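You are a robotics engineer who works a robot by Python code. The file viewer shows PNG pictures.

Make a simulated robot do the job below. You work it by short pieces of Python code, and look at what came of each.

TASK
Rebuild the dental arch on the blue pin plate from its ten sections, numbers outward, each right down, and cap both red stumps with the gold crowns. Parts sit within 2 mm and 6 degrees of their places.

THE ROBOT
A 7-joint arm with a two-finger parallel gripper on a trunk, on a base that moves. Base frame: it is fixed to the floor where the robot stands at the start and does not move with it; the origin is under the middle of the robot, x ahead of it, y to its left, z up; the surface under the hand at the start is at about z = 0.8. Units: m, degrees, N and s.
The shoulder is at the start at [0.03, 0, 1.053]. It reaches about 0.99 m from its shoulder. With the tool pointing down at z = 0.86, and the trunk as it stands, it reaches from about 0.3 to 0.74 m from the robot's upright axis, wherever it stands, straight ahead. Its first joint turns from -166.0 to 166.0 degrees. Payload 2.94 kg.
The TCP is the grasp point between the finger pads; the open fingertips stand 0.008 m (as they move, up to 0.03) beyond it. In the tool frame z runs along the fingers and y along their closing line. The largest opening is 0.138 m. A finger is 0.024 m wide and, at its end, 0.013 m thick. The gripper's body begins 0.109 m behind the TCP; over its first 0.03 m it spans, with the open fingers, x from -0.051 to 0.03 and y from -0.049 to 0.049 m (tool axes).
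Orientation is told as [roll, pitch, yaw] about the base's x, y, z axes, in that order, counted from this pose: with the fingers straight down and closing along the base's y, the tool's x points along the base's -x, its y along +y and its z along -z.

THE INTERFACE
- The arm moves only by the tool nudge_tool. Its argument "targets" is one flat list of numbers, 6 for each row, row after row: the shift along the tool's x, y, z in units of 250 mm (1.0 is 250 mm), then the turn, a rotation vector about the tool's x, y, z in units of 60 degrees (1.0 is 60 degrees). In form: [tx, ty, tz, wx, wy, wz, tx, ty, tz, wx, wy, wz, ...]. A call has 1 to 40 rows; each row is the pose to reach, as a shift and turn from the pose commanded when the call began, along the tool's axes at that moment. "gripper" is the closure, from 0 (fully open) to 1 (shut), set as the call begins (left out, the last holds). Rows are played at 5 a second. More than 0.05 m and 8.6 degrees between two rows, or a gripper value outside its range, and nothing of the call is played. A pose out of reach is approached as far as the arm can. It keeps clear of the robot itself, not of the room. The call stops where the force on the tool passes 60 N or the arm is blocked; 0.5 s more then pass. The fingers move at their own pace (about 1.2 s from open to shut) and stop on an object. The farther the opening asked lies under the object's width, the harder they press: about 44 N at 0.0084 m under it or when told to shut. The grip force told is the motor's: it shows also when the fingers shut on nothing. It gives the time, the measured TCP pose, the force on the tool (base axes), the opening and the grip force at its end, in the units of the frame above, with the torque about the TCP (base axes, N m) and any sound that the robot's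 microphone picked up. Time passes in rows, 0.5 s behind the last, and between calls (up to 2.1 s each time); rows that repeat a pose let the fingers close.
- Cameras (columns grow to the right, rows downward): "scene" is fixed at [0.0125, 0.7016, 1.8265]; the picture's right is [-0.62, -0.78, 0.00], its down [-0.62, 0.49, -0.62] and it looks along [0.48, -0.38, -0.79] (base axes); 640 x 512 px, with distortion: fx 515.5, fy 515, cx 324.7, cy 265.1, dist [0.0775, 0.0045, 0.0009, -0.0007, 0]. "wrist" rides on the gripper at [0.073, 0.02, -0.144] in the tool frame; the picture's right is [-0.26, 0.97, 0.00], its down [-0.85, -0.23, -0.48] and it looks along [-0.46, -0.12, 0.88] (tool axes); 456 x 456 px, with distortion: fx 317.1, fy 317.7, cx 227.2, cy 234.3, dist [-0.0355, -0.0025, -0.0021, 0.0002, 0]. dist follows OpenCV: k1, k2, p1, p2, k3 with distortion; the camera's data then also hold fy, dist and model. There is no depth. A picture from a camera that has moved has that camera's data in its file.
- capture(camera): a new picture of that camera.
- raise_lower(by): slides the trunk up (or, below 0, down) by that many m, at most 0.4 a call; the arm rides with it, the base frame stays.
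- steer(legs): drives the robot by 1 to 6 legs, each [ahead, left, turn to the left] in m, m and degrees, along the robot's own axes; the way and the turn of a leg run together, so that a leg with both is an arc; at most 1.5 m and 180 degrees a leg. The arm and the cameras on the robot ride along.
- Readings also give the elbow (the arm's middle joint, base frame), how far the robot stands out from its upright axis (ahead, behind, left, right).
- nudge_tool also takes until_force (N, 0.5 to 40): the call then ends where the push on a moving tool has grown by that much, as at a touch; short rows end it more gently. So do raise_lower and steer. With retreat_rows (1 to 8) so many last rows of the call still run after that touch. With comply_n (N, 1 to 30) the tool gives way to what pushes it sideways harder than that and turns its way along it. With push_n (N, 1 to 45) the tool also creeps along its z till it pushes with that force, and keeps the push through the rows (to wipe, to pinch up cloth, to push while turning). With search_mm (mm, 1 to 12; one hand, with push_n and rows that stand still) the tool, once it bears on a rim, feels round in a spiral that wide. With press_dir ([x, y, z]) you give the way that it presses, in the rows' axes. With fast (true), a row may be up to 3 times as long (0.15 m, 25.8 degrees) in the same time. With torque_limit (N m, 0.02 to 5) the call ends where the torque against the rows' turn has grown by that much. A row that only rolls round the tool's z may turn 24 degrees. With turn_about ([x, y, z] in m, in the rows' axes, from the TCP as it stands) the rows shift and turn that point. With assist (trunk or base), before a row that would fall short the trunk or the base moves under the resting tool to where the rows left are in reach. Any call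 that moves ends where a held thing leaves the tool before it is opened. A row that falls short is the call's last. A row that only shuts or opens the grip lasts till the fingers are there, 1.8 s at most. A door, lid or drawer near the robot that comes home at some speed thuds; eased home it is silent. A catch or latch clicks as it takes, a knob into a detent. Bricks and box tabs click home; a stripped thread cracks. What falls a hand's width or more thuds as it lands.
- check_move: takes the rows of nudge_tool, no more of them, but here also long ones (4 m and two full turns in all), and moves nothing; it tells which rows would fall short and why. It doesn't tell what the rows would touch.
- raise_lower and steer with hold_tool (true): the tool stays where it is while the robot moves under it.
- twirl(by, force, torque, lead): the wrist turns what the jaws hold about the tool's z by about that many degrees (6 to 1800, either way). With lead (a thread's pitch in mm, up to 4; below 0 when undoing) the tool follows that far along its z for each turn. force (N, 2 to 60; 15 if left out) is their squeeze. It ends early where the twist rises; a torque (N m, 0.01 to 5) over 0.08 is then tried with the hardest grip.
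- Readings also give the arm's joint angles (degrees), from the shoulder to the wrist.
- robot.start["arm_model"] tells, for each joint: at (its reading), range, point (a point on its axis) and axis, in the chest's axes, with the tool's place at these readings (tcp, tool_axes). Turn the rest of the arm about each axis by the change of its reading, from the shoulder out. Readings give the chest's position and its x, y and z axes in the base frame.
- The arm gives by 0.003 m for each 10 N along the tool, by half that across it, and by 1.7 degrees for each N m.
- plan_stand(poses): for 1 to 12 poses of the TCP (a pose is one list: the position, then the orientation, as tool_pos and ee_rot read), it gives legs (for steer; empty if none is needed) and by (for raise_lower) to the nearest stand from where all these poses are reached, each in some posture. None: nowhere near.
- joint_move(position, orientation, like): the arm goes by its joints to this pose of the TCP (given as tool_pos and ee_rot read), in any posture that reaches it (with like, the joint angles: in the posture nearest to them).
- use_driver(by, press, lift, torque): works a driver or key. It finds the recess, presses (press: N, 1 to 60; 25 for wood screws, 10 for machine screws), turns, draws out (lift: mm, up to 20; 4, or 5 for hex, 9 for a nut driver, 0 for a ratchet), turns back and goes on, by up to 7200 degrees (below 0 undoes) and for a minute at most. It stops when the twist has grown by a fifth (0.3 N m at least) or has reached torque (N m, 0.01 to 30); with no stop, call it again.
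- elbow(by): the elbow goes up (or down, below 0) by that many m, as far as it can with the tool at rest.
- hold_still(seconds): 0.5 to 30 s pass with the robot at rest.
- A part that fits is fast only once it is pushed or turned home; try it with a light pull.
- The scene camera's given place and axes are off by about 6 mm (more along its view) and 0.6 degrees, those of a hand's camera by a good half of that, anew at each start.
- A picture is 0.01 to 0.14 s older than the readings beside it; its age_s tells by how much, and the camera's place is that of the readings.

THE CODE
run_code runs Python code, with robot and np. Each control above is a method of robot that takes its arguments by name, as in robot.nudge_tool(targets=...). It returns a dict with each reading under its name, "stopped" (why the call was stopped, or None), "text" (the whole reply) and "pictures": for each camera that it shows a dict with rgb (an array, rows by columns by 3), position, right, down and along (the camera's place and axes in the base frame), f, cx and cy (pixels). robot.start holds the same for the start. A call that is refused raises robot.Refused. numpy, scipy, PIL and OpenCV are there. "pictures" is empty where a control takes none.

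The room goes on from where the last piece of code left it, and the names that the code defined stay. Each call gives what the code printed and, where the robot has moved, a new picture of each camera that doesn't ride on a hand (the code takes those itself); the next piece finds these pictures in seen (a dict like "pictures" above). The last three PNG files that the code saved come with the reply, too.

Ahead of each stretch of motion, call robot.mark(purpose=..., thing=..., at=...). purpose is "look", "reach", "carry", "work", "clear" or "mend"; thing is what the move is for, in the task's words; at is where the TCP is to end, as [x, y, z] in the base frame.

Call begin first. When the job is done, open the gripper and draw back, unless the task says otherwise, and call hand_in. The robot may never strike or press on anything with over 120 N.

Request:
begin()

```text
The code runs in /workdir/runs/start0.
time_s: 0.0
tool_pos: [0.4195, 0.1577, 1.1135]
ee_rot: [0.1, 0.0, 0.0]
force: [0.2, 0.2, -0.8]
wrist_torque: [0.01, 0.0, 0.04]
gripper_width: 0.1378
grasp_force: 0.1
joint angles: [-14.8, 5.6, 7.9, 93.8, -0.8, 80.7, 22.8]
elbow: [0.0946, 0.0232, 1.4069]
trunk travel left (down, up): [-0.274, 0.18]
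robot x, y, heading: [-0.0006, 0.0032, 0.2]
stands out: [0.47, 0.283, 0.283, 0.283]
chest position: [0.0001, -0.0004, 1.0542]
chest axes: [[1.0, 0.0, 0.0], [0.0, 1.0, 0.0], [0.0, 0.0, 1.0]]
at 0 s; pictures: scene
```

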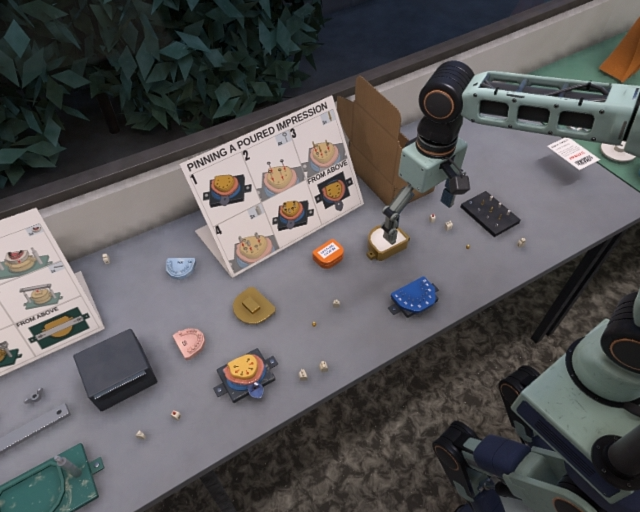

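```python
from PIL import Image
import cv2, os
print(robot.start.keys())
print(robot.start['text'])
print(robot.start['arm_model'])
s=robot.capture(camera='scene'); w=robot.capture(camera='wrist')
print(s.keys()); 
ps=s['pictures']['scene']; pw=w['pictures']['wrist']
print({k:v for k,v in ps.items() if k!='rgb'})
print({k:v for k,v in pw.items() if k!='rgb'})
Image.fromarray(ps['rgb']).resize((1920,1536),Image.LANCZOS).save('s.png')
Image.fromarray(pw['rgb']).resize((1368,1368),Image.LANCZOS).save('w.png')
```

```text
dict_keys(['stopped', 'text', 'time_s', 'tool_pos', 'ee_rot', 'force', 'wrist_torque', 'gripper_width', 'grasp_force', 'joint angles', 'elbow', 'trunk travel left (down, up)', 'robot x, y, heading', 'stands out', 'chest position', 'chest axes', 'pictures', 'arm_model'])
time_s: 0.0
tool_pos: [0.4195, 0.1577, 1.1135]
ee_rot: [0.1, 0.0, 0.0]
force: [0.2, 0.2, -0.8]
wrist_torque: [0.01, 0.0, 0.04]
gripper_width: 0.1378
grasp_force: 0.1
joint angles: [-14.8, 5.6, 7.9, 93.8, -0.8, 80.7, 22.8]
elbow: [0.0946, 0.0232, 1.4069]
trunk travel left (down, up): [-0.274, 0.18]
robot x, y, heading: [-0.0006, 0.0032, 0.2]
stands out: [0.47, 0.283, 0.283, 0.283]
chest position: [0.0001, -0.0004, 1.0542]
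chest axes: [[1.0, 0.0, 0.0], [0.0, 1.0, 0.0], [0.0, 0.0, 1.0]]
{'at': [-14.77, 5.59, 7.91, 93.79, -0.78, 80.66, 22.77], 'range': [[-164.0, 164.0], [-84.0, 118.0], [-147.0, 147.0], [2.0, 147.0], [-164.0, 164.0], [-115.0, 115.0], [-172.0, 172.0]], 'point': [[0.03, 0.0, -0.14], [0.03, 0.0, 0.0], [0.0402, 0.0027, 0.1075], [0.0953, 0.0221, 0.355], [0.2025, 0.0666, 0.3706], [0.4191, 0.1575, 0.332], [0.4191, 0.1575, 0.262]], 'axis': [[0.0, 0.0, -1.0], [-0.255, 0.9669, 0.0], [0.0943, 0.0249, 0.9952], [-0.385, 0.9228, 0.0134], [0.9099, 0.3819, -0.1622], [-0.387, 0.9221, 0.0], [0.0, 0.0001, -1.0]], 'slides': [False, False, False, False, False, False, False], 'tcp': [0.4191, 0.1575, 0.06], 'tool_axes': [[-1.0, -0.0001, 0.0], [-0.0001, 1.0, 0.0001], [0.0, 0.0001, -1.0]]}
dict_keys(['stopped', 'text', 'taken', 'pictures'])
{'position': array([0.0125, 0.7016, 1.8265]), 'right': array([-0.622, -0.783,  0.   ]), 'down': array([-0.6167,  0.4899, -0.6162]), 'along': array([ 0.4825, -0.3833, -0.7876]), 'f': 515.5, 'cx': 324.7, 'cy': 265.1, 'fy': 515.0, 'dist': array([ 0.0775,  0.0045,  0.0009, -0.0007,  0.    ]), 'model': 'radial', 'age_s': 0.137}
{'position': array([0.346 , 0.1771, 1.2579]), 'right': array([ 2.607e-01,  9.654e-01, -5.000e-04]), 'down': array([ 0.8491, -0.2291,  0.476 ]), 'along': array([ 0.4595, -0.1245, -0.8794]), 'f': 317.1, 'cx': 227.2, 'cy': 234.3, 'fy': 317.7, 'dist': array([-0.0355, -0.0025, -0.0021,  0.0002,  0.    ]), 'model': 'radial', 'age_s': 0.129}
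at 0 s; pictures: s.png, w.png
```

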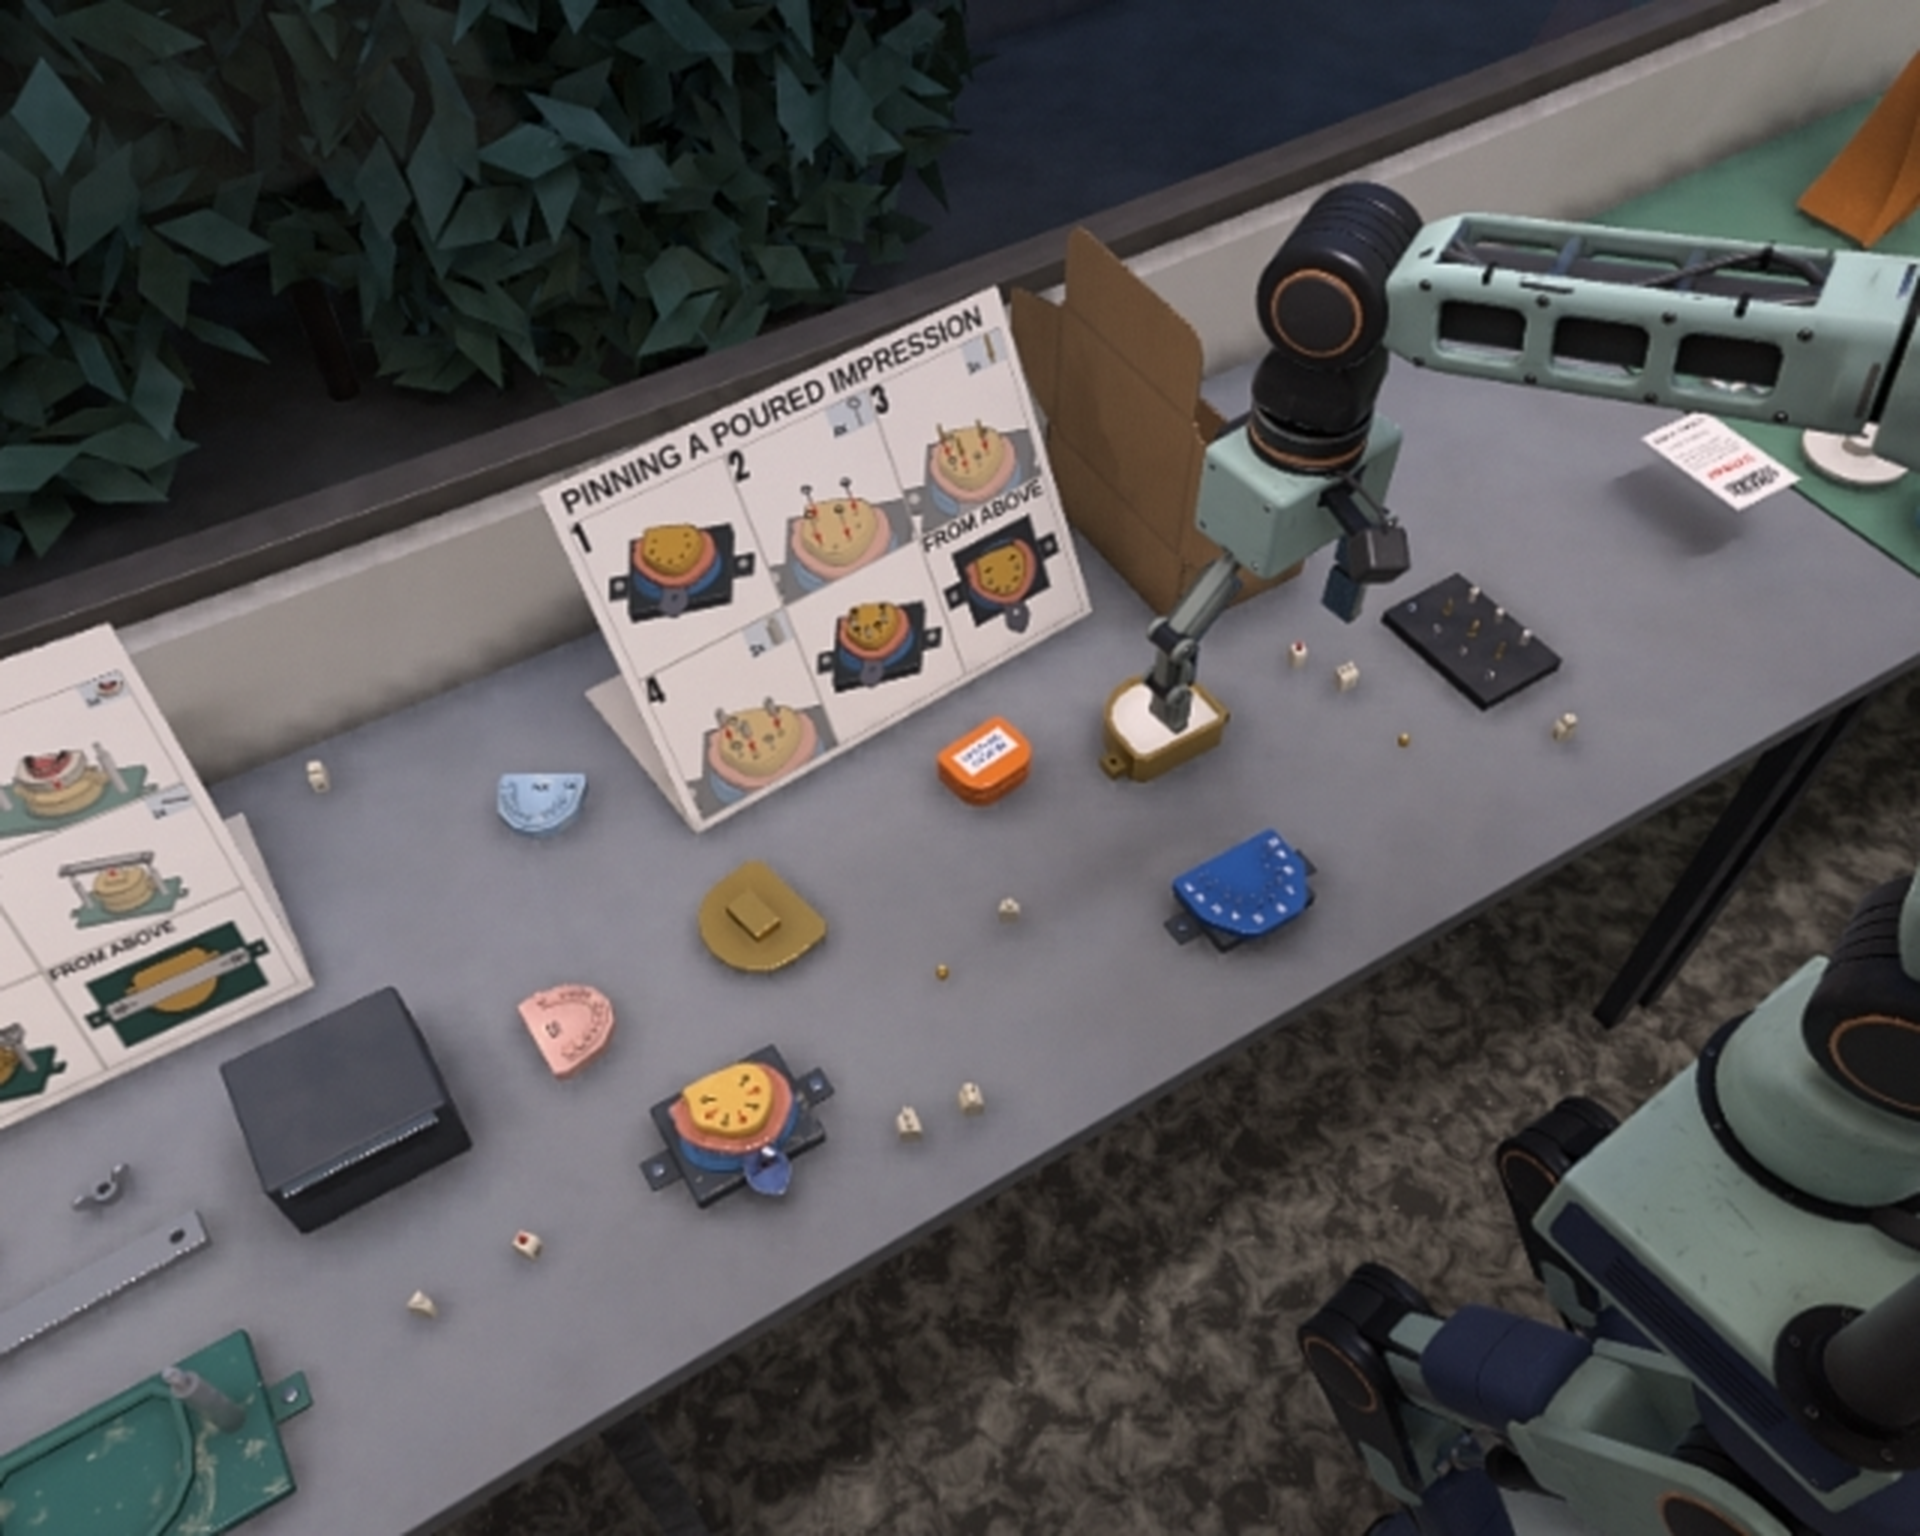

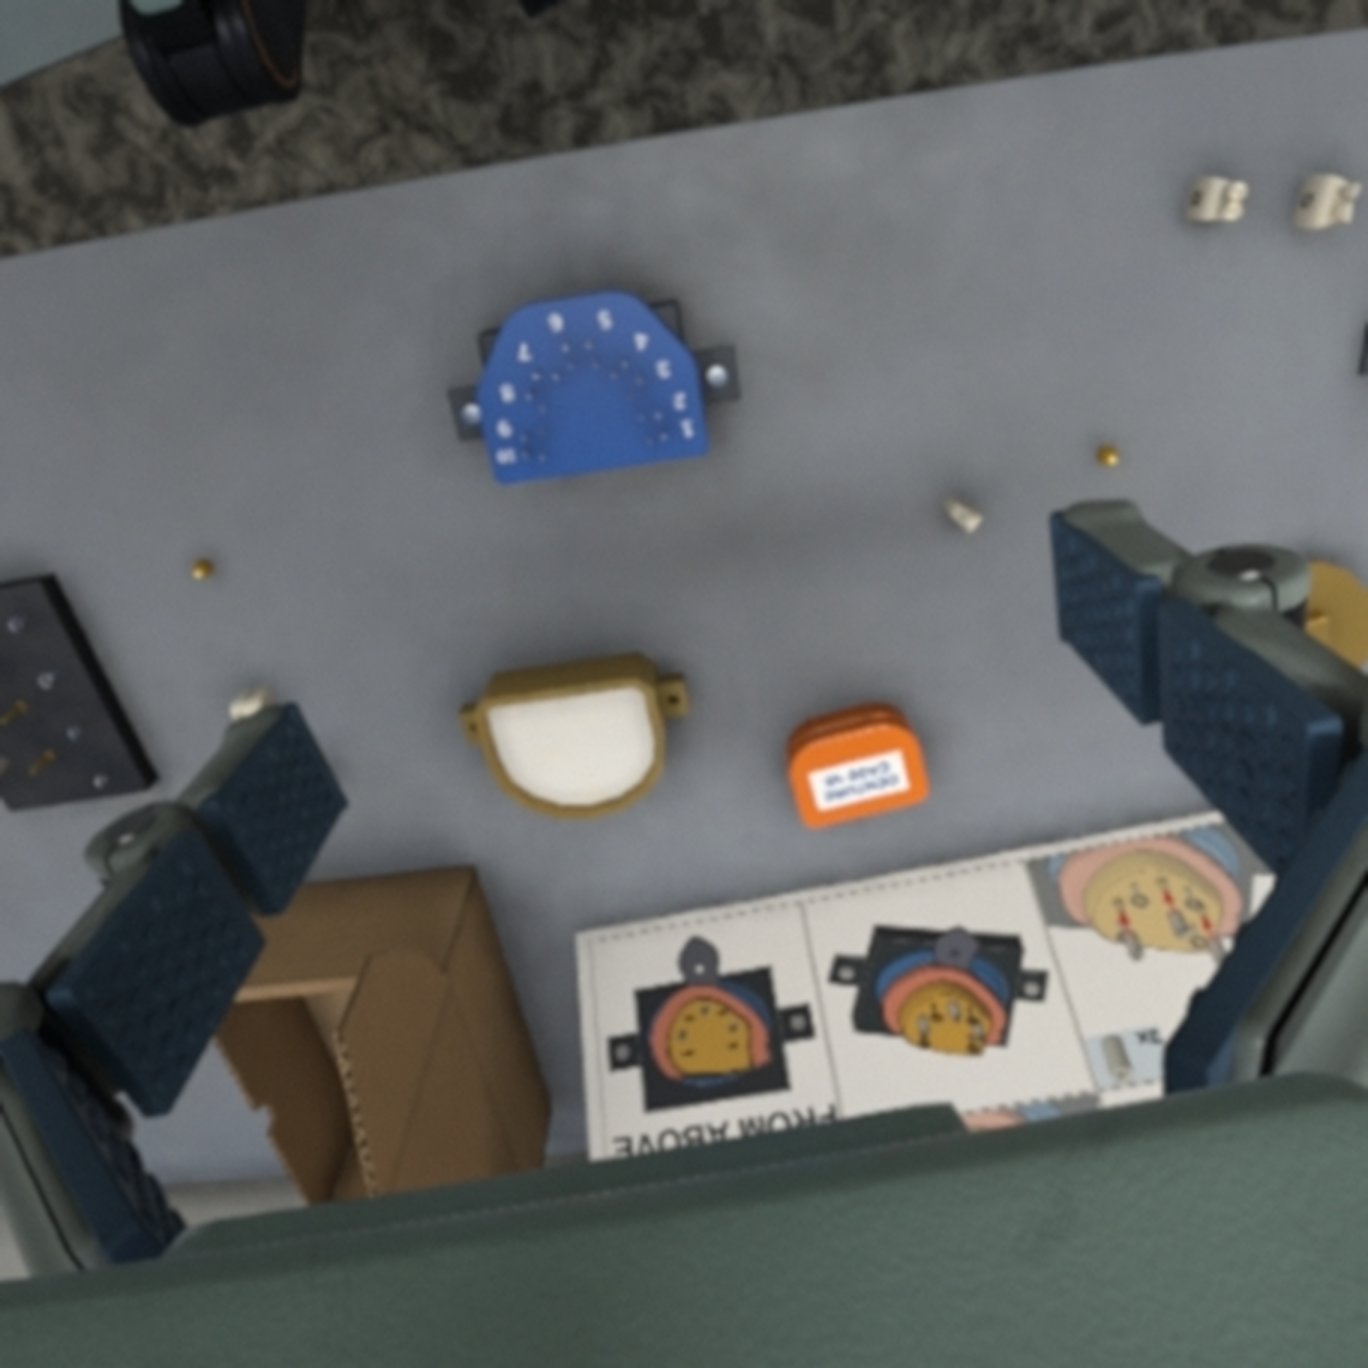

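```python
from scipy.spatial.transform import Rotation as Rot, Slerp
from PIL import ImageDraw
def Kof(p): return np.array([[p['f'],0,p['cx']],[0,p['fy'],p['cy']],[0,0,1.]])
def Rof(p):
    R=np.array([p['right'],p['down'],p['along']]).T
    U,_,Vt=np.linalg.svd(R); return U@Vt
def ray(p,u,v):
    x=cv2.undistortPoints(np.array([[[u,v]]],float),Kof(p),np.array(p['dist']))[0,0]
    d=Rof(p)@np.array([x[0],x[1],1]); return d/np.linalg.norm(d)
def hit(p,u,v,z):
    d=ray(p,u,v); o=np.array(p['position']); return o+d*(z-o[2])/d[2]
def proj(p,P):
    P=np.atleast_2d(np.array(P,float)); Q=(P-p['position'])@Rof(p)
    return cv2.projectPoints(Q,np.zeros(3),np.zeros(3),Kof(p),np.array(p['dist']))[0][:,0]
def crop(p,u,v,r,sc=8,rs=Image.BICUBIC):
    im=Image.fromarray(p['rgb']); u=int(round(u)); v=int(round(v))
    return im.crop((u-r,v-r,u+r,v+r)).resize((2*r*sc,2*r*sc),rs)
def tile(ims,n):
    w,h=ims[0].size; m=(len(ims)+n-1)//n
    T=Image.new('RGB',(w*n,h*m))
    for i,im in enumerate(ims): T.paste(im,((i%n)*w,(i//n)*h))
    return T
np.set_printoptions(precision=4,suppress=True,linewidth=150)
pts={'A':(318,775),'B':(1009,908),'C':(908,1122),'D':(970,1098),'E':(527,1243),'F':(421,1303),'G':(1297,652),'H':(1346,675),'I':(1565,724),'c1':(942,971),'c2':(1403,740),'plate':(1245,885)}
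ims=[]
for k,(u,v) in pts.items():
    u=(u+.5)/3-.5; v=(v+.5)/3-.5
    print(k,hit(ps,u,v,0.81)); ims.append(crop(ps,u,v,12,14))
tile(ims,4).save('a.png')
for k,(u,v) in {'B':(965,515),'D':(1215,200),'C':(1325,200),'c1':(1108,456),'c2':(202,570),'plate':(590,400)}.items():
    print(k,hit(pw,(u+.5)/3-.5,(v+.5)/3-.5,0.81))
crop(pw,197,130,55,10).save('b.png')
tile([crop(pw,422,66,33,10),crop(pw,335,165,33,10)],2).save('c.png')
```

```text
A [0.9929 0.6206 0.81  ]
B [0.5308 0.2557 0.81  ]
C [0.4336 0.4282 0.81  ]
D [0.4208 0.3819 0.81  ]
E [0.5237 0.6806 0.81  ]
F [0.5309 0.7527 0.81  ]
G [ 0.5845 -0.1216  0.81  ]
H [ 0.5379 -0.1351  0.81  ]
I [ 0.3826 -0.2381  0.81  ]
c1 [0.5179 0.3325 0.81  ]
c2 [ 0.4558 -0.1174  0.81  ]
plate [0.4311 0.0943 0.81  ]
B [0.5154 0.273  0.81  ]
D [0.4056 0.394  0.81  ]
C [0.4171 0.4405 0.81  ]
c1 [0.5042 0.3425 0.81  ]
c2 [ 0.4437 -0.0996  0.81  ]
plate [0.4167 0.1139 0.81  ]
at 0 s; pictures: a.png, b.png, c.png
```

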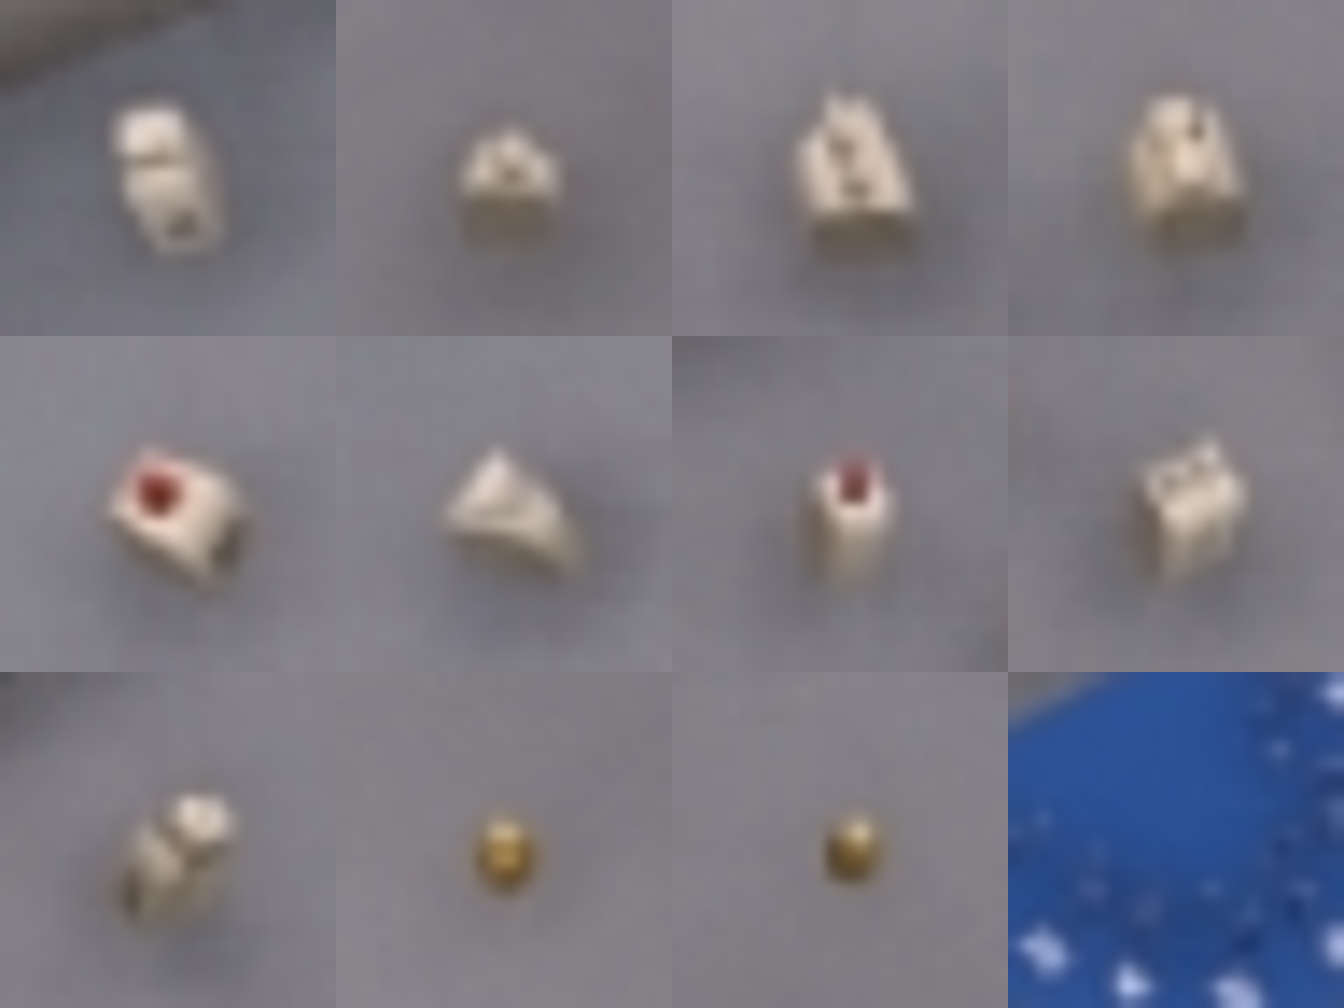

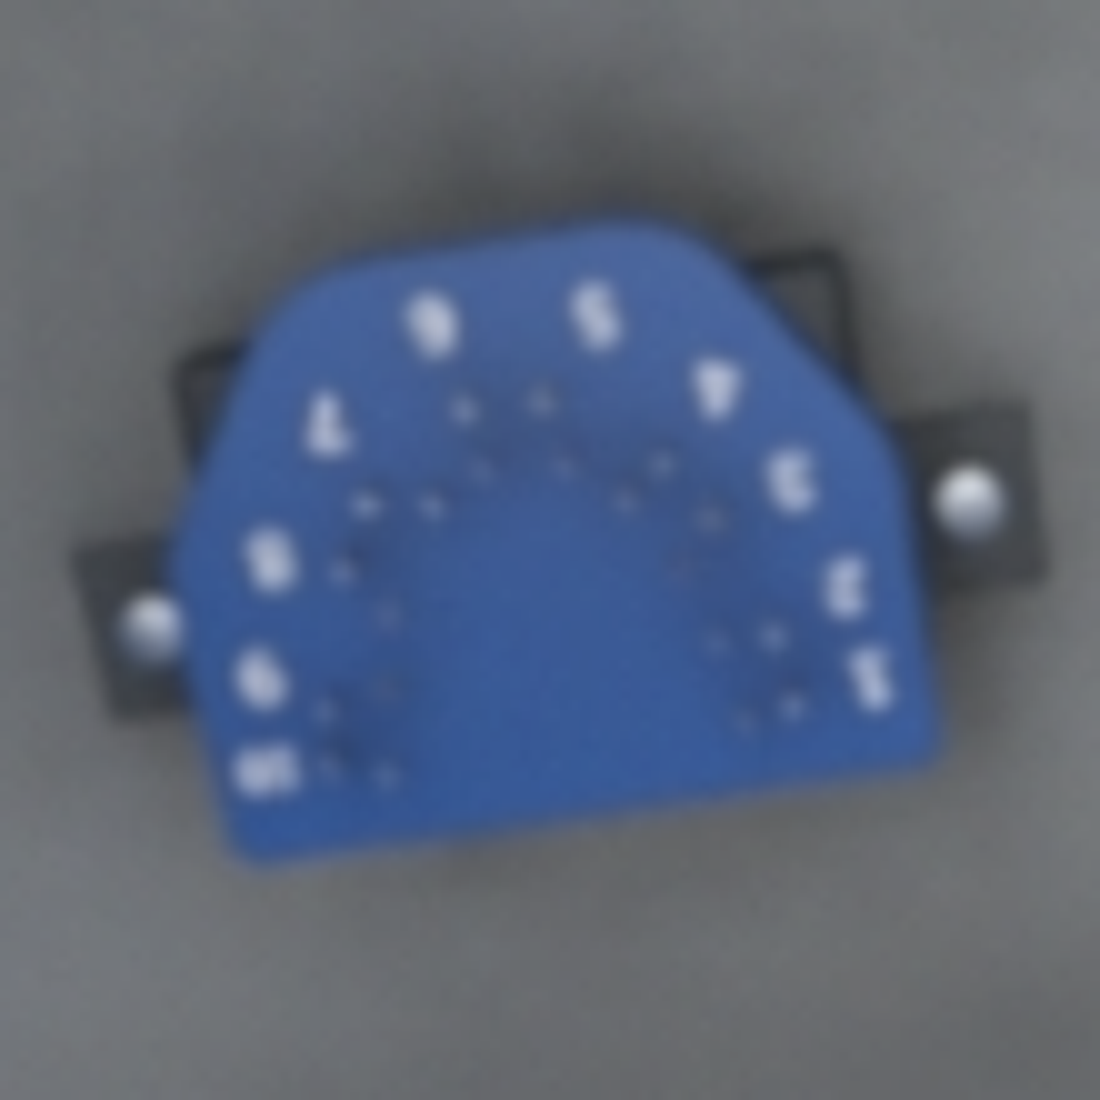

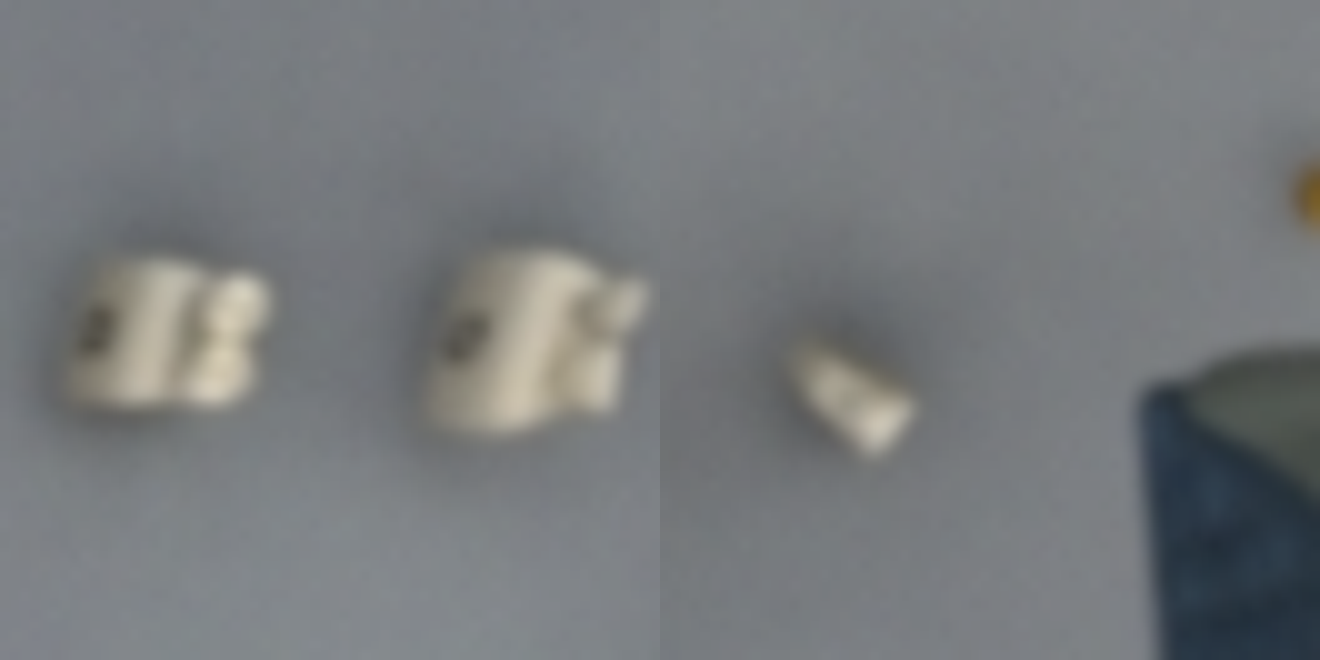

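```python
import time
t=time.time()
a=[robot.capture(camera='wrist')['pictures']['wrist'] for i in range(6)]
print(time.time()-t)
A=np.array([x['rgb'] for x in a],float)
print(A.std(0).mean(),[x['position'] for x in a],A.mean((1,2,3)))
print(robot.capture(camera='wrist')['text'])
a=[robot.capture(camera='scene')['pictures']['scene'] for i in range(6)]
S=np.array([x['rgb'] for x in a],float); print(S.std(0).mean())
im=Image.fromarray(S.mean(0).astype(np.uint8))
im.crop((320,40,640,300)).resize((1600,1300),Image.BICUBIC).save('a.png')
im.crop((0,200,320,512)).resize((1600,1560),Image.BICUBIC).save('b.png')
```

```text
2.508165121078491
2.7204923860667005 [array([0.346 , 0.1771, 1.2579]), array([0.346 , 0.1771, 1.2579]), array([0.346 , 0.1771, 1.2579]), array([0.346 , 0.1771, 1.2579]), array([0.346 , 0.1771, 1.2579]), array([0.346 , 0.1771, 1.2579])] [102.2858 106.0778 104.798  107.5055 103.7113  99.4087]
taken
0.6631904022737688
at 0 s; pictures: a.png, b.png
```

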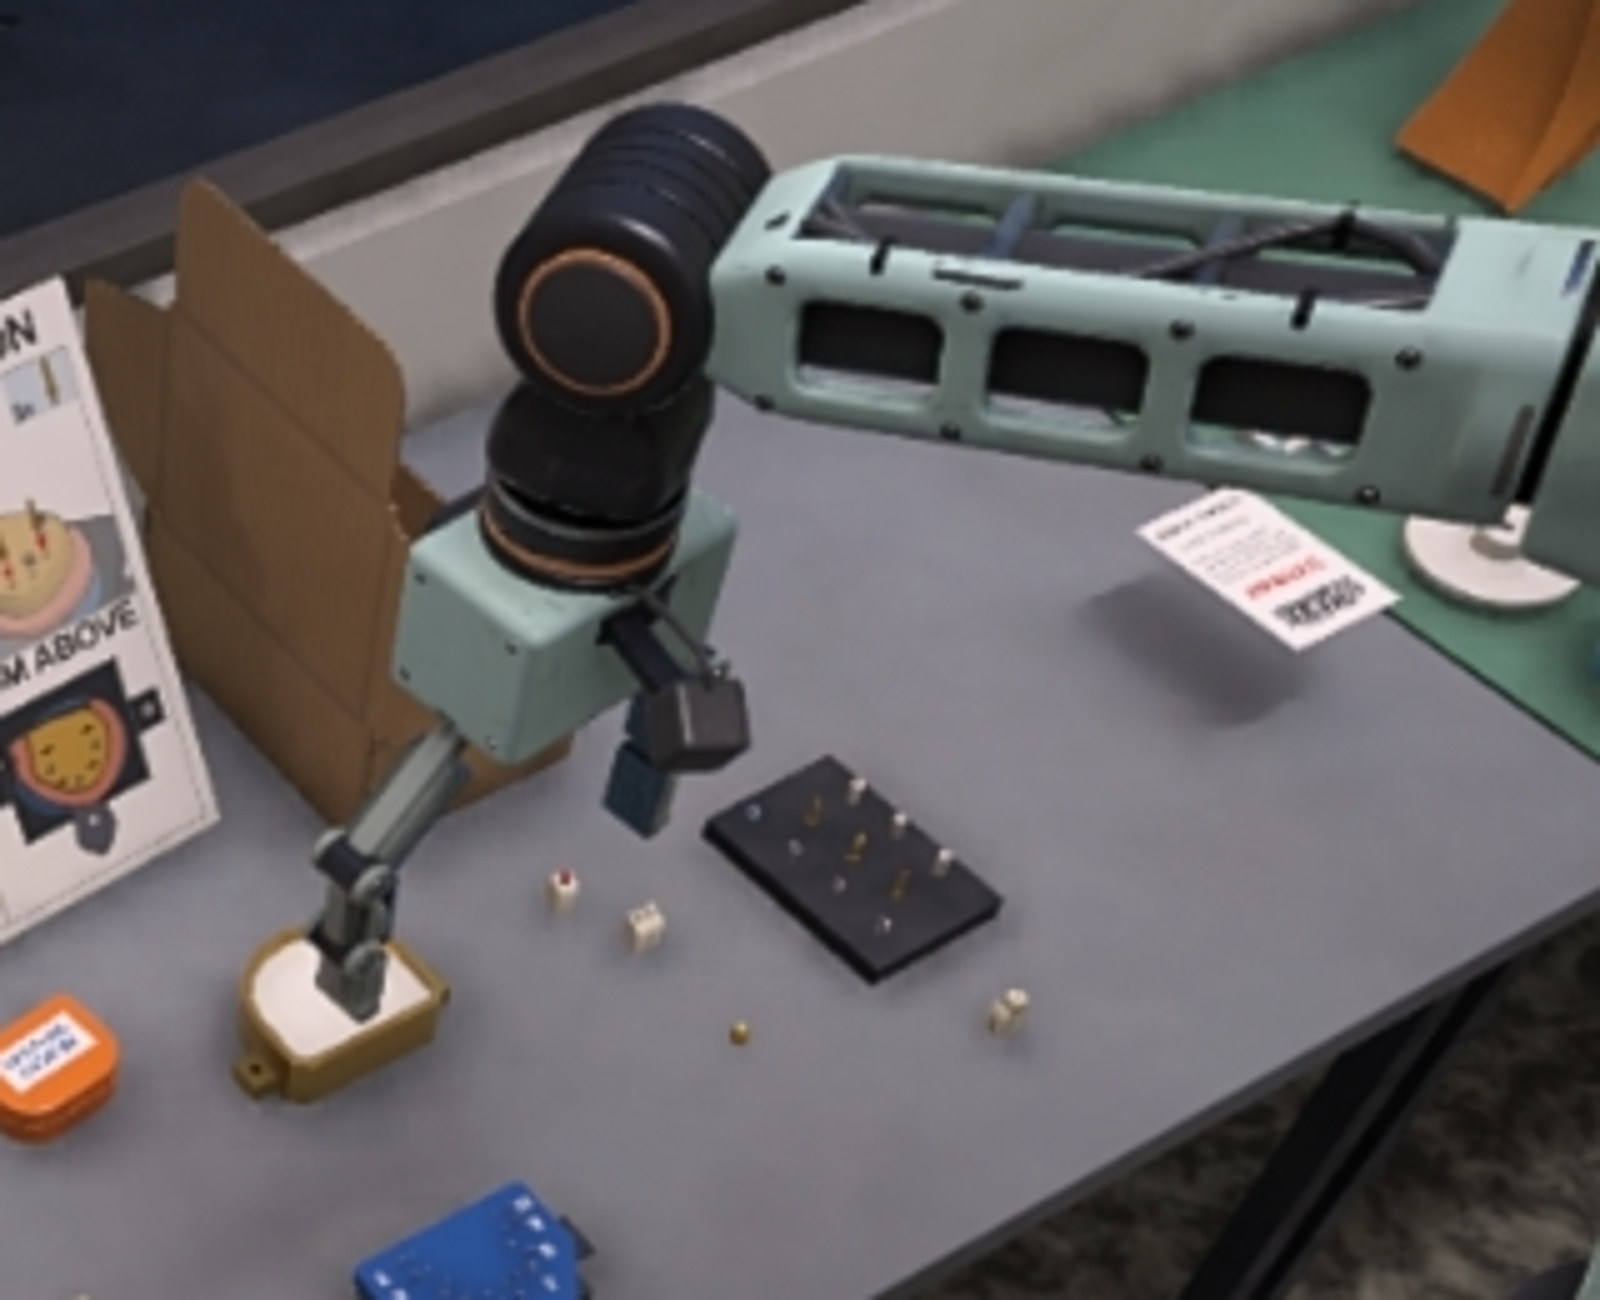

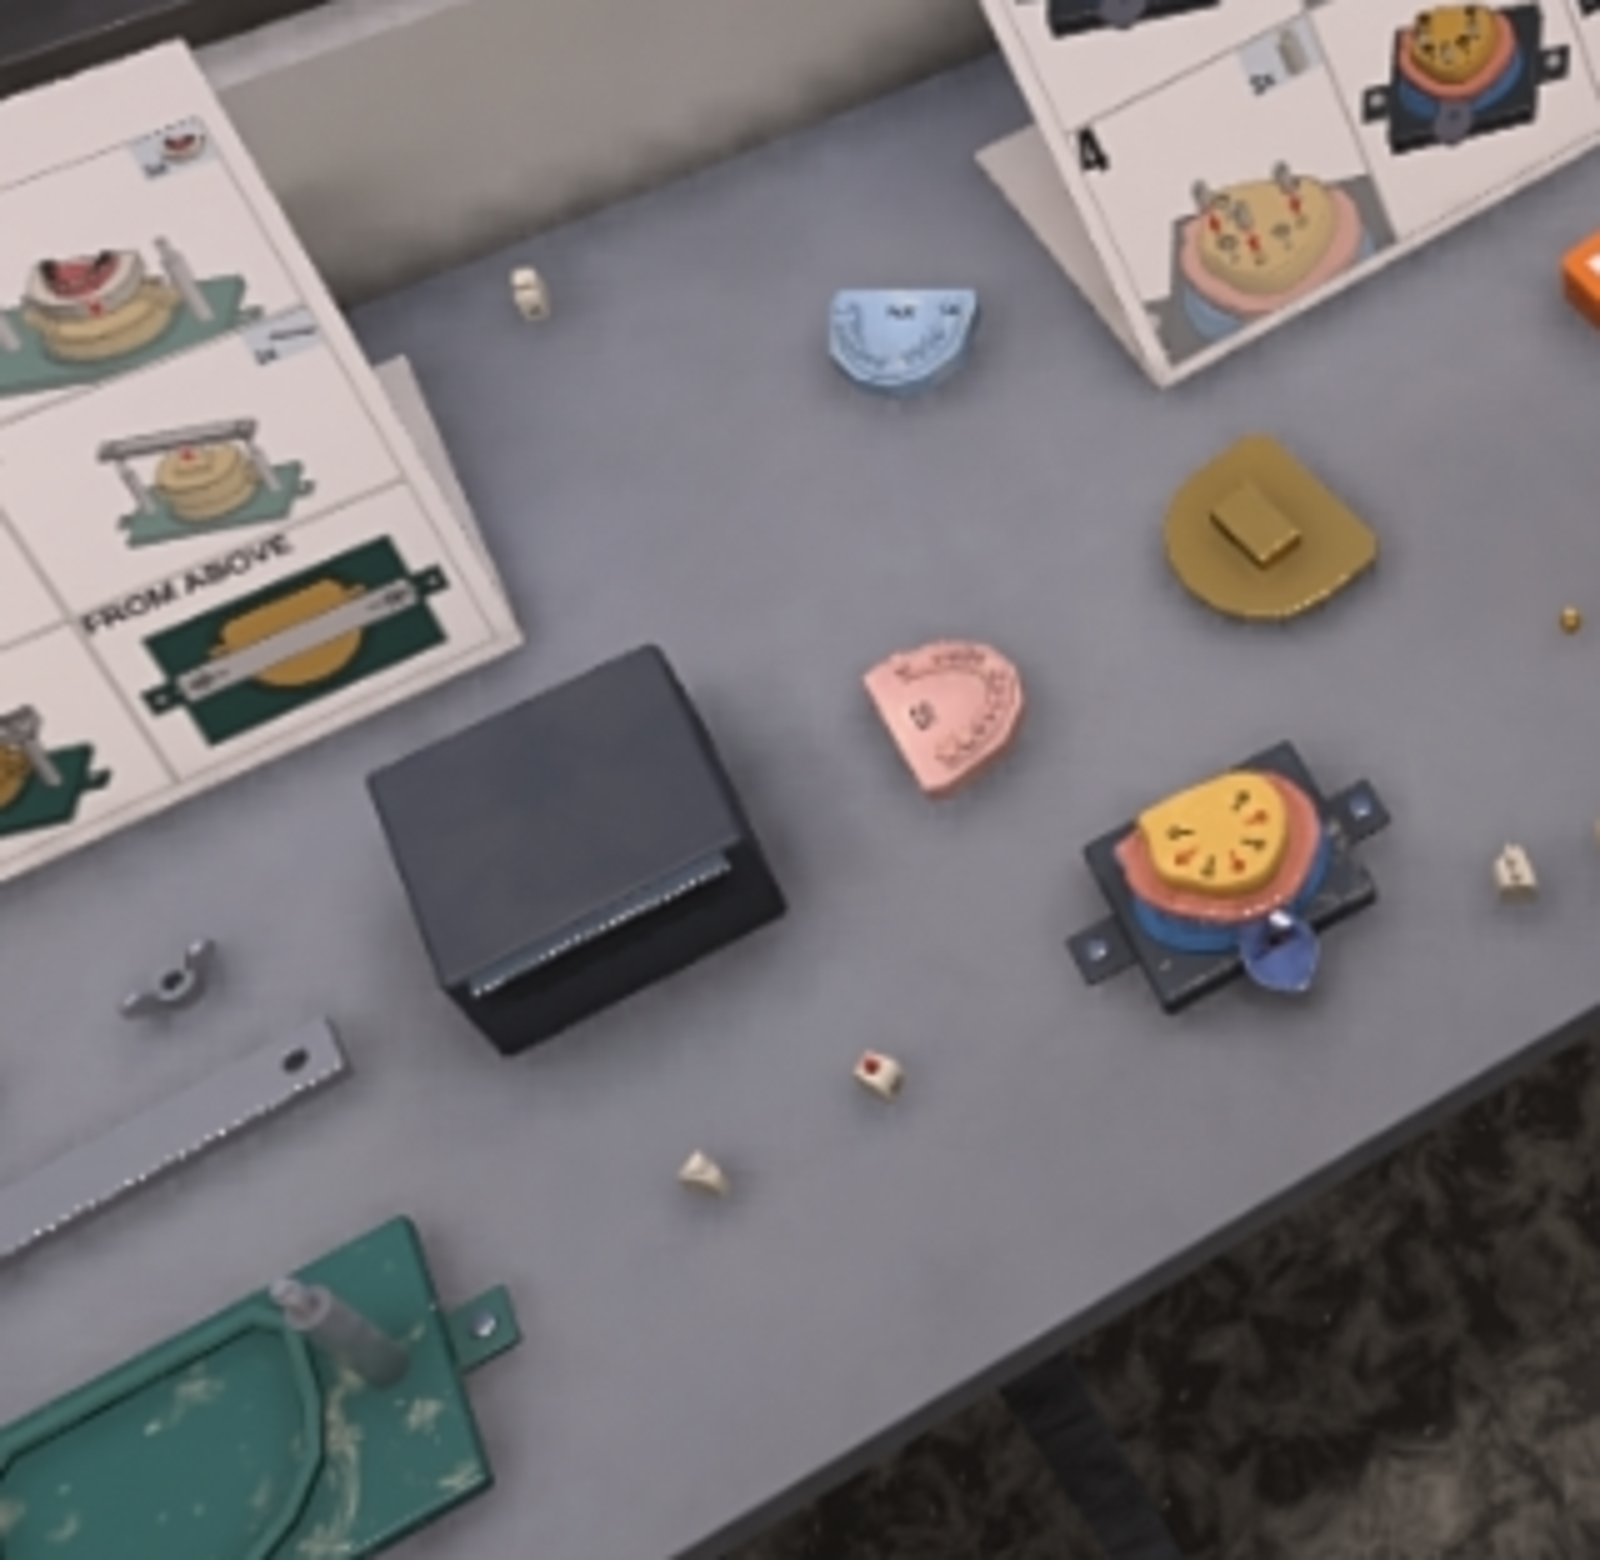

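```python
import pickle
R0=np.diag([-1.,1,-1])
def Rt(rpy): return Rot.from_euler('xyz',rpy,degrees=True).as_matrix()@R0
def rpy_of(R): return Rot.from_matrix(R@R0.T).as_euler('xyz',degrees=True)
def Rz(a): return Rot.from_euler('z',a,degrees=True).as_matrix()
class St: pass
st=St(); st.p=np.array([0.4192,0.1575,1.1138]); st.R=Rt([0,0,0]); st.yaw=0.; st.last=robot.start; st.log=[]
V={}
def snap(name,n=12,cam='wrist'):
    a=[robot.capture(camera=cam)['pictures'][cam] for i in range(n)]
    A=np.array([x['rgb'] for x in a],float)
    p=dict(a[-1]); p['img']=A.mean(0).astype(np.float32); p['rgb']=np.clip(p['img']+.5,0,255).astype(np.uint8)
    p['cmd_p']=st.p.copy(); p['cmd_R']=st.R.copy(); p['rd']={k:v for k,v in st.last.items() if k not in('pictures','text')}
    V[name]=p; pickle.dump(p,open(f'v_{name}.pkl','wb')); return p
def rows_of(poses):
    rows=[]
    for p,R in poses:
        rows+=list(st.R.T@(np.array(p)-st.p)/0.25)+list(Rot.from_matrix(st.R.T@R).as_rotvec(degrees=True)/60)
    return [float(x) for x in rows]
def show(r):
    print('t',r['time_s'],'pos',r['tool_pos'],'rot',r['ee_rot'],'F',r['force'],'T',r['wrist_torque'],'w',r['gripper_width'],'g',r['grasp_force'],'stop',r['stopped'])
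    print('   cmd',st.p,rpy_of(st.R),'q',r['joint angles'],'trunk',r['trunk travel left (down, up)'])
    for l in r['text'].split('\n'):
        if l.split(':')[0] not in ('time_s','tool_pos','ee_rot','force','wrist_torque','gripper_width','grasp_force','joint angles','elbow','trunk travel left (down, up)','robot x, y, heading','stands out','chest position','chest axes'): print('   >',l)
def play(poses,**kw):
    r=robot.nudge_tool(targets=rows_of(poses),**kw)
    st.last=r
    if r['stopped'] is None and 'push_n' not in kw and 'comply_n' not in kw:
        st.p=np.array(poses[-1][0],float); st.R=poses[-1][1].copy()
    else:
        st.p=np.array(r['tool_pos'],float); st.R=Rt(r['ee_rot'])
    st.log.append((st.p.copy(),st.R.copy(),{k:v for k,v in r.items() if k!='pictures'}))
    show(r); return r
def path(wps,yaw1,vmax=0.04,wmax=7.5,nmin=3,yspan=(0,1),rad=0.04):
    """smooth path through way points (corners rounded), eased in and out"""
    P=[st.p]+[np.array(w,float) for w in wps]
    pts=[P[0]]
    for i in range(1,len(P)-1):
        a,b,c=P[i-1],P[i],P[i+1]
        r1=min(rad,np.linalg.norm(b-a)*0.5); r2=min(rad,np.linalg.norm(c-b)*0.5)
        s=b+(a-b)/np.linalg.norm(a-b)*r1; e=b+(c-b)/np.linalg.norm(c-b)*r2
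        for t in np.linspace(0,1,12): pts.append((1-t)**2*s+2*t*(1-t)*b+t*t*e)
    pts.append(P[-1]); pts=np.array(pts)
    L=np.r_[0,np.cumsum(np.linalg.norm(np.diff(pts,axis=0),axis=1)+1e-9)]
    for n in range(nmin,200):
        t=np.linspace(0,1,n+1); ta=min(0.45,3/n)
        tt=np.linspace(0,1,2001); vv=np.minimum(1,np.minimum(tt,1-tt)/ta); ss=np.cumsum(vv); ss=(ss-ss[0])/(ss[-1]-ss[0])
        s=np.interp(t,tt,ss)
        Q=np.array([np.interp(s*L[-1],L,pts[:,k]) for k in range(3)]).T
        Y=st.yaw+(yaw1-st.yaw)*np.clip((s-yspan[0])/(yspan[1]-yspan[0]),0,1)
        if np.linalg.norm(np.diff(Q,axis=0),axis=1).max()<=vmax and np.abs(np.diff(Y)).max()<=wmax: break
    return [(Q[i],Rt([0,0,Y[i]])) for i in range(1,n+1)]
def go(wps,yaw1,vmax=0.04,wmax=7.5,nmin=3,yspan=(0,1),rad=0.04,**kw):
    ps_=path(wps,yaw1,vmax,wmax,nmin,yspan,rad)
    assert len(ps_)<=40,len(ps_)
    r=play(ps_,**kw)
    y=rpy_of(st.R)[2]; st.yaw=y+360*round((yaw1-y)/360)
    return r
snap('w0'); snap('s0',cam='scene')
robot.mark(purpose='look',thing='blue pin plate',at=[0.45,0.115,0.94])
r=go([[0.45,0.115,0.94]],0,gripper=0.72)
print(r['pictures'].keys())
p=snap('w1'); snap('s1',cam='scene')
Image.fromarray(p['rgb']).resize((1368,1368),Image.BICUBIC).save('w.png')
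```

```text
t 2.0 pos [0.4494, 0.113, 0.9394] rot [0.0, 0.1, 0.0] F [0.3, -0.6, -0.2] T [-0.03, -0.03, 0.03] w 0.0391 g 0.0 stop None
   cmd [0.45  0.115 0.94 ] [0. 0. 0.] q [-10.8, 16.1, 5.1, 110.1, -1.7, 54.0, 16.7] trunk [-0.274, 0.18]
   > joints allow a turn about the tool's z of: [210.0, -240.0]
dict_keys([])
at 2 s; pictures: scene, w.png
```

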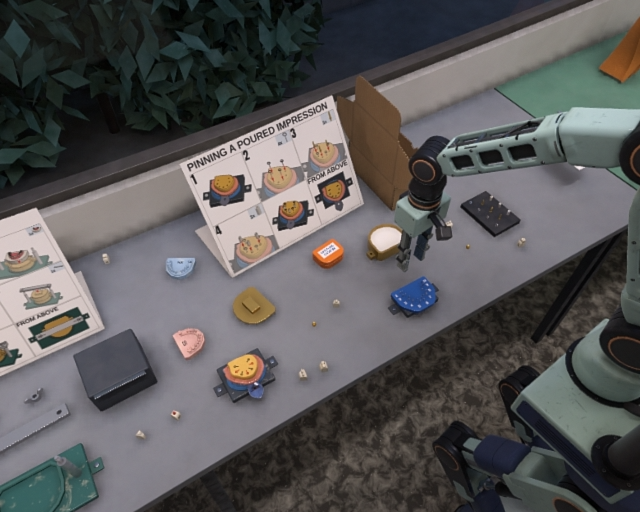

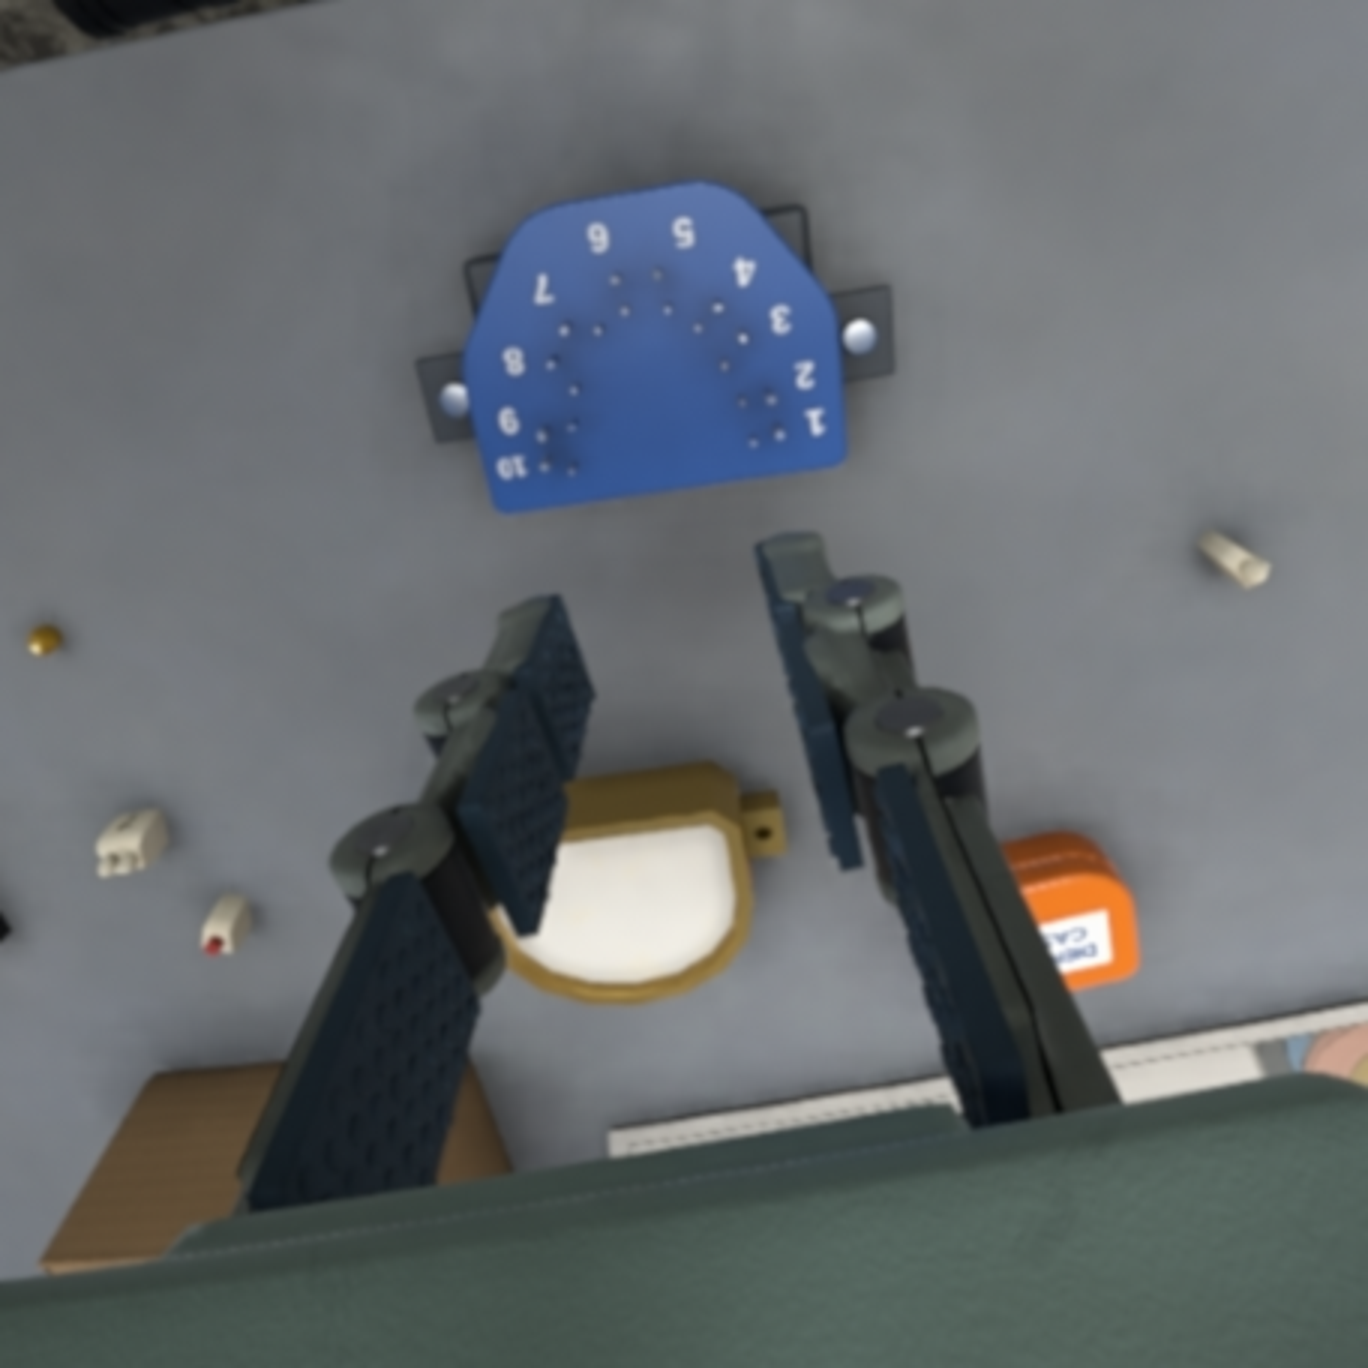

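```python
from scipy import ndimage as ndi
from scipy.optimize import least_squares
def deconv(img,sig=1.2,it=25):
    x=img.astype(np.float32)+5; y=x.copy()
    G=lambda a: cv2.GaussianBlur(a,(0,0),sig)
    for i in range(it): y=y*G(x/G(y))
    return y-5
def zoom(p,u,v,r,sc=8,dc=25,gain=1.0,sig=1.2,grid=True,ry=None):
    ry=ry or r
    img=deconv(p['img'],sig,dc) if dc else p['img']
    u=int(round(u)); v=int(round(v))
    im=Image.fromarray(np.clip(img*gain,0,255).astype(np.uint8)).crop((u-r,v-ry,u+r,v+ry)).resize((2*r*sc,2*ry*sc),Image.BICUBIC)
    im.info['o']=(u-r,v-ry,sc)
    if grid:
        d=ImageDraw.Draw(im)
        for x in range((u-r+9)//10*10,u+r,10): X=(x-u+r+.5)*sc; d.line([X,0,X,6],fill='yellow'); d.text((X+2,6),str(x),fill='yellow')
        for y in range((v-ry+9)//10*10,v+ry,10): Y=(y-v+ry+.5)*sc; d.line([0,Y,6,Y],fill='yellow'); d.text((8,Y-5),str(y),fill='yellow')
    return im
def zc(im,uv):
    u0,v0,sc=im.info['o']; uv=np.atleast_2d(uv); return (uv-[u0,v0]+.5)*sc
def zi(im,xy):
    u0,v0,sc=im.info['o']; return np.array(xy,float)/sc-.5+[u0,v0]
def dpts(im,uv,c='red',r=2):
    d=ImageDraw.Draw(im)
    for x,y in zc(im,uv): d.ellipse([x-r,y-r,x+r,y+r],outline=c)
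def dline(im,uv,c='red',close=False):
    d=ImageDraw.Draw(im); q=[tuple(x) for x in zc(im,uv)]
    d.line(q+(q[:1] if close else []),fill=c)
def tri(obs):
    A=np.zeros((3,3)); b=np.zeros(3)
    for p,(u,v) in obs:
        d=ray(p,u,v); M=np.eye(3)-np.outer(d,d); A+=M; b+=M@p['position']
    X=np.linalg.solve(A,b); return X,[np.round(proj(p,X)[0]-uv,2) for p,uv in obs]
f3=lambda x,y:((x+.5)/3-.5,(y+.5)/3-.5)
for n,a,b in [('c2',(202,570),(44,640)),('scr1',(717,375),(859,336)),('1',(687,428),(816,422)),('10',(506,456),(512,467)),('5',(604,319),(683,233)),('6',(555,322),(598,238))]:
    print(n,tri([(V['w0'],f3(*a)),(V['w1'],f3(*b))]))
zoom(V['w1'],219,115,80,8,ry=62).save('a.png')
tile([zoom(V['w1'],58,294,32,10),zoom(V['w1'],411,186,32,10)],2).save('b.png')
Image.fromarray(V['s1']['rgb']).crop((320,0,640,260)).resize((1600,1300),Image.BICUBIC).save('c.png')
print(st.last['text'])
```

```text
c2 (array([ 0.4456, -0.1061,  0.7995]), [array([-0.12, -0.22]), array([0.2 , 0.33])])
scr1 (array([0.4245, 0.1725, 0.7924]), [array([0.06, 0.24]), array([-0.08, -0.39])])
1 (array([0.4393, 0.1538, 0.8173]), [array([0.01, 0.26]), array([-0.01, -0.43])])
10 (array([0.43  , 0.0685, 0.8138]), [array([-0.23,  0.11]), array([ 0.38, -0.19])])
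5 (array([0.385 , 0.1307, 0.8127]), [array([0.04, 0.04]), array([-0.07, -0.07])])
6 (array([0.3804, 0.1093, 0.8116]), [array([-0.05, -0.03]), array([0.08, 0.05])])
time_s: 2.0
tool_pos: [0.4494, 0.113, 0.9394]
ee_rot: [0.0, 0.1, 0.0]
force: [0.3, -0.6, -0.2]
wrist_torque: [-0.03, -0.03, 0.03]
gripper_width: 0.0391
grasp_force: 0.0
joint angles: [-10.8, 16.1, 5.1, 110.1, -1.7, 54.0, 16.7]
elbow: [0.1576, 0.0298, 1.3895]
joints allow a turn about the tool's z of: [210.0, -240.0]
trunk travel left (down, up): [-0.274, 0.18]
robot x, y, heading: [-0.0006, 0.0032, 0.2]
stands out: [0.501, 0.283, 0.283, 0.283]
chest position: [0.0001, -0.0005, 1.0542]
chest axes: [[1.0, 0.0, 0.0], [0.0, 1.0, 0.0001], [0.0, -0.0001, 1.0]]
at 2 s; pictures: a.png, b.png, c.png
```

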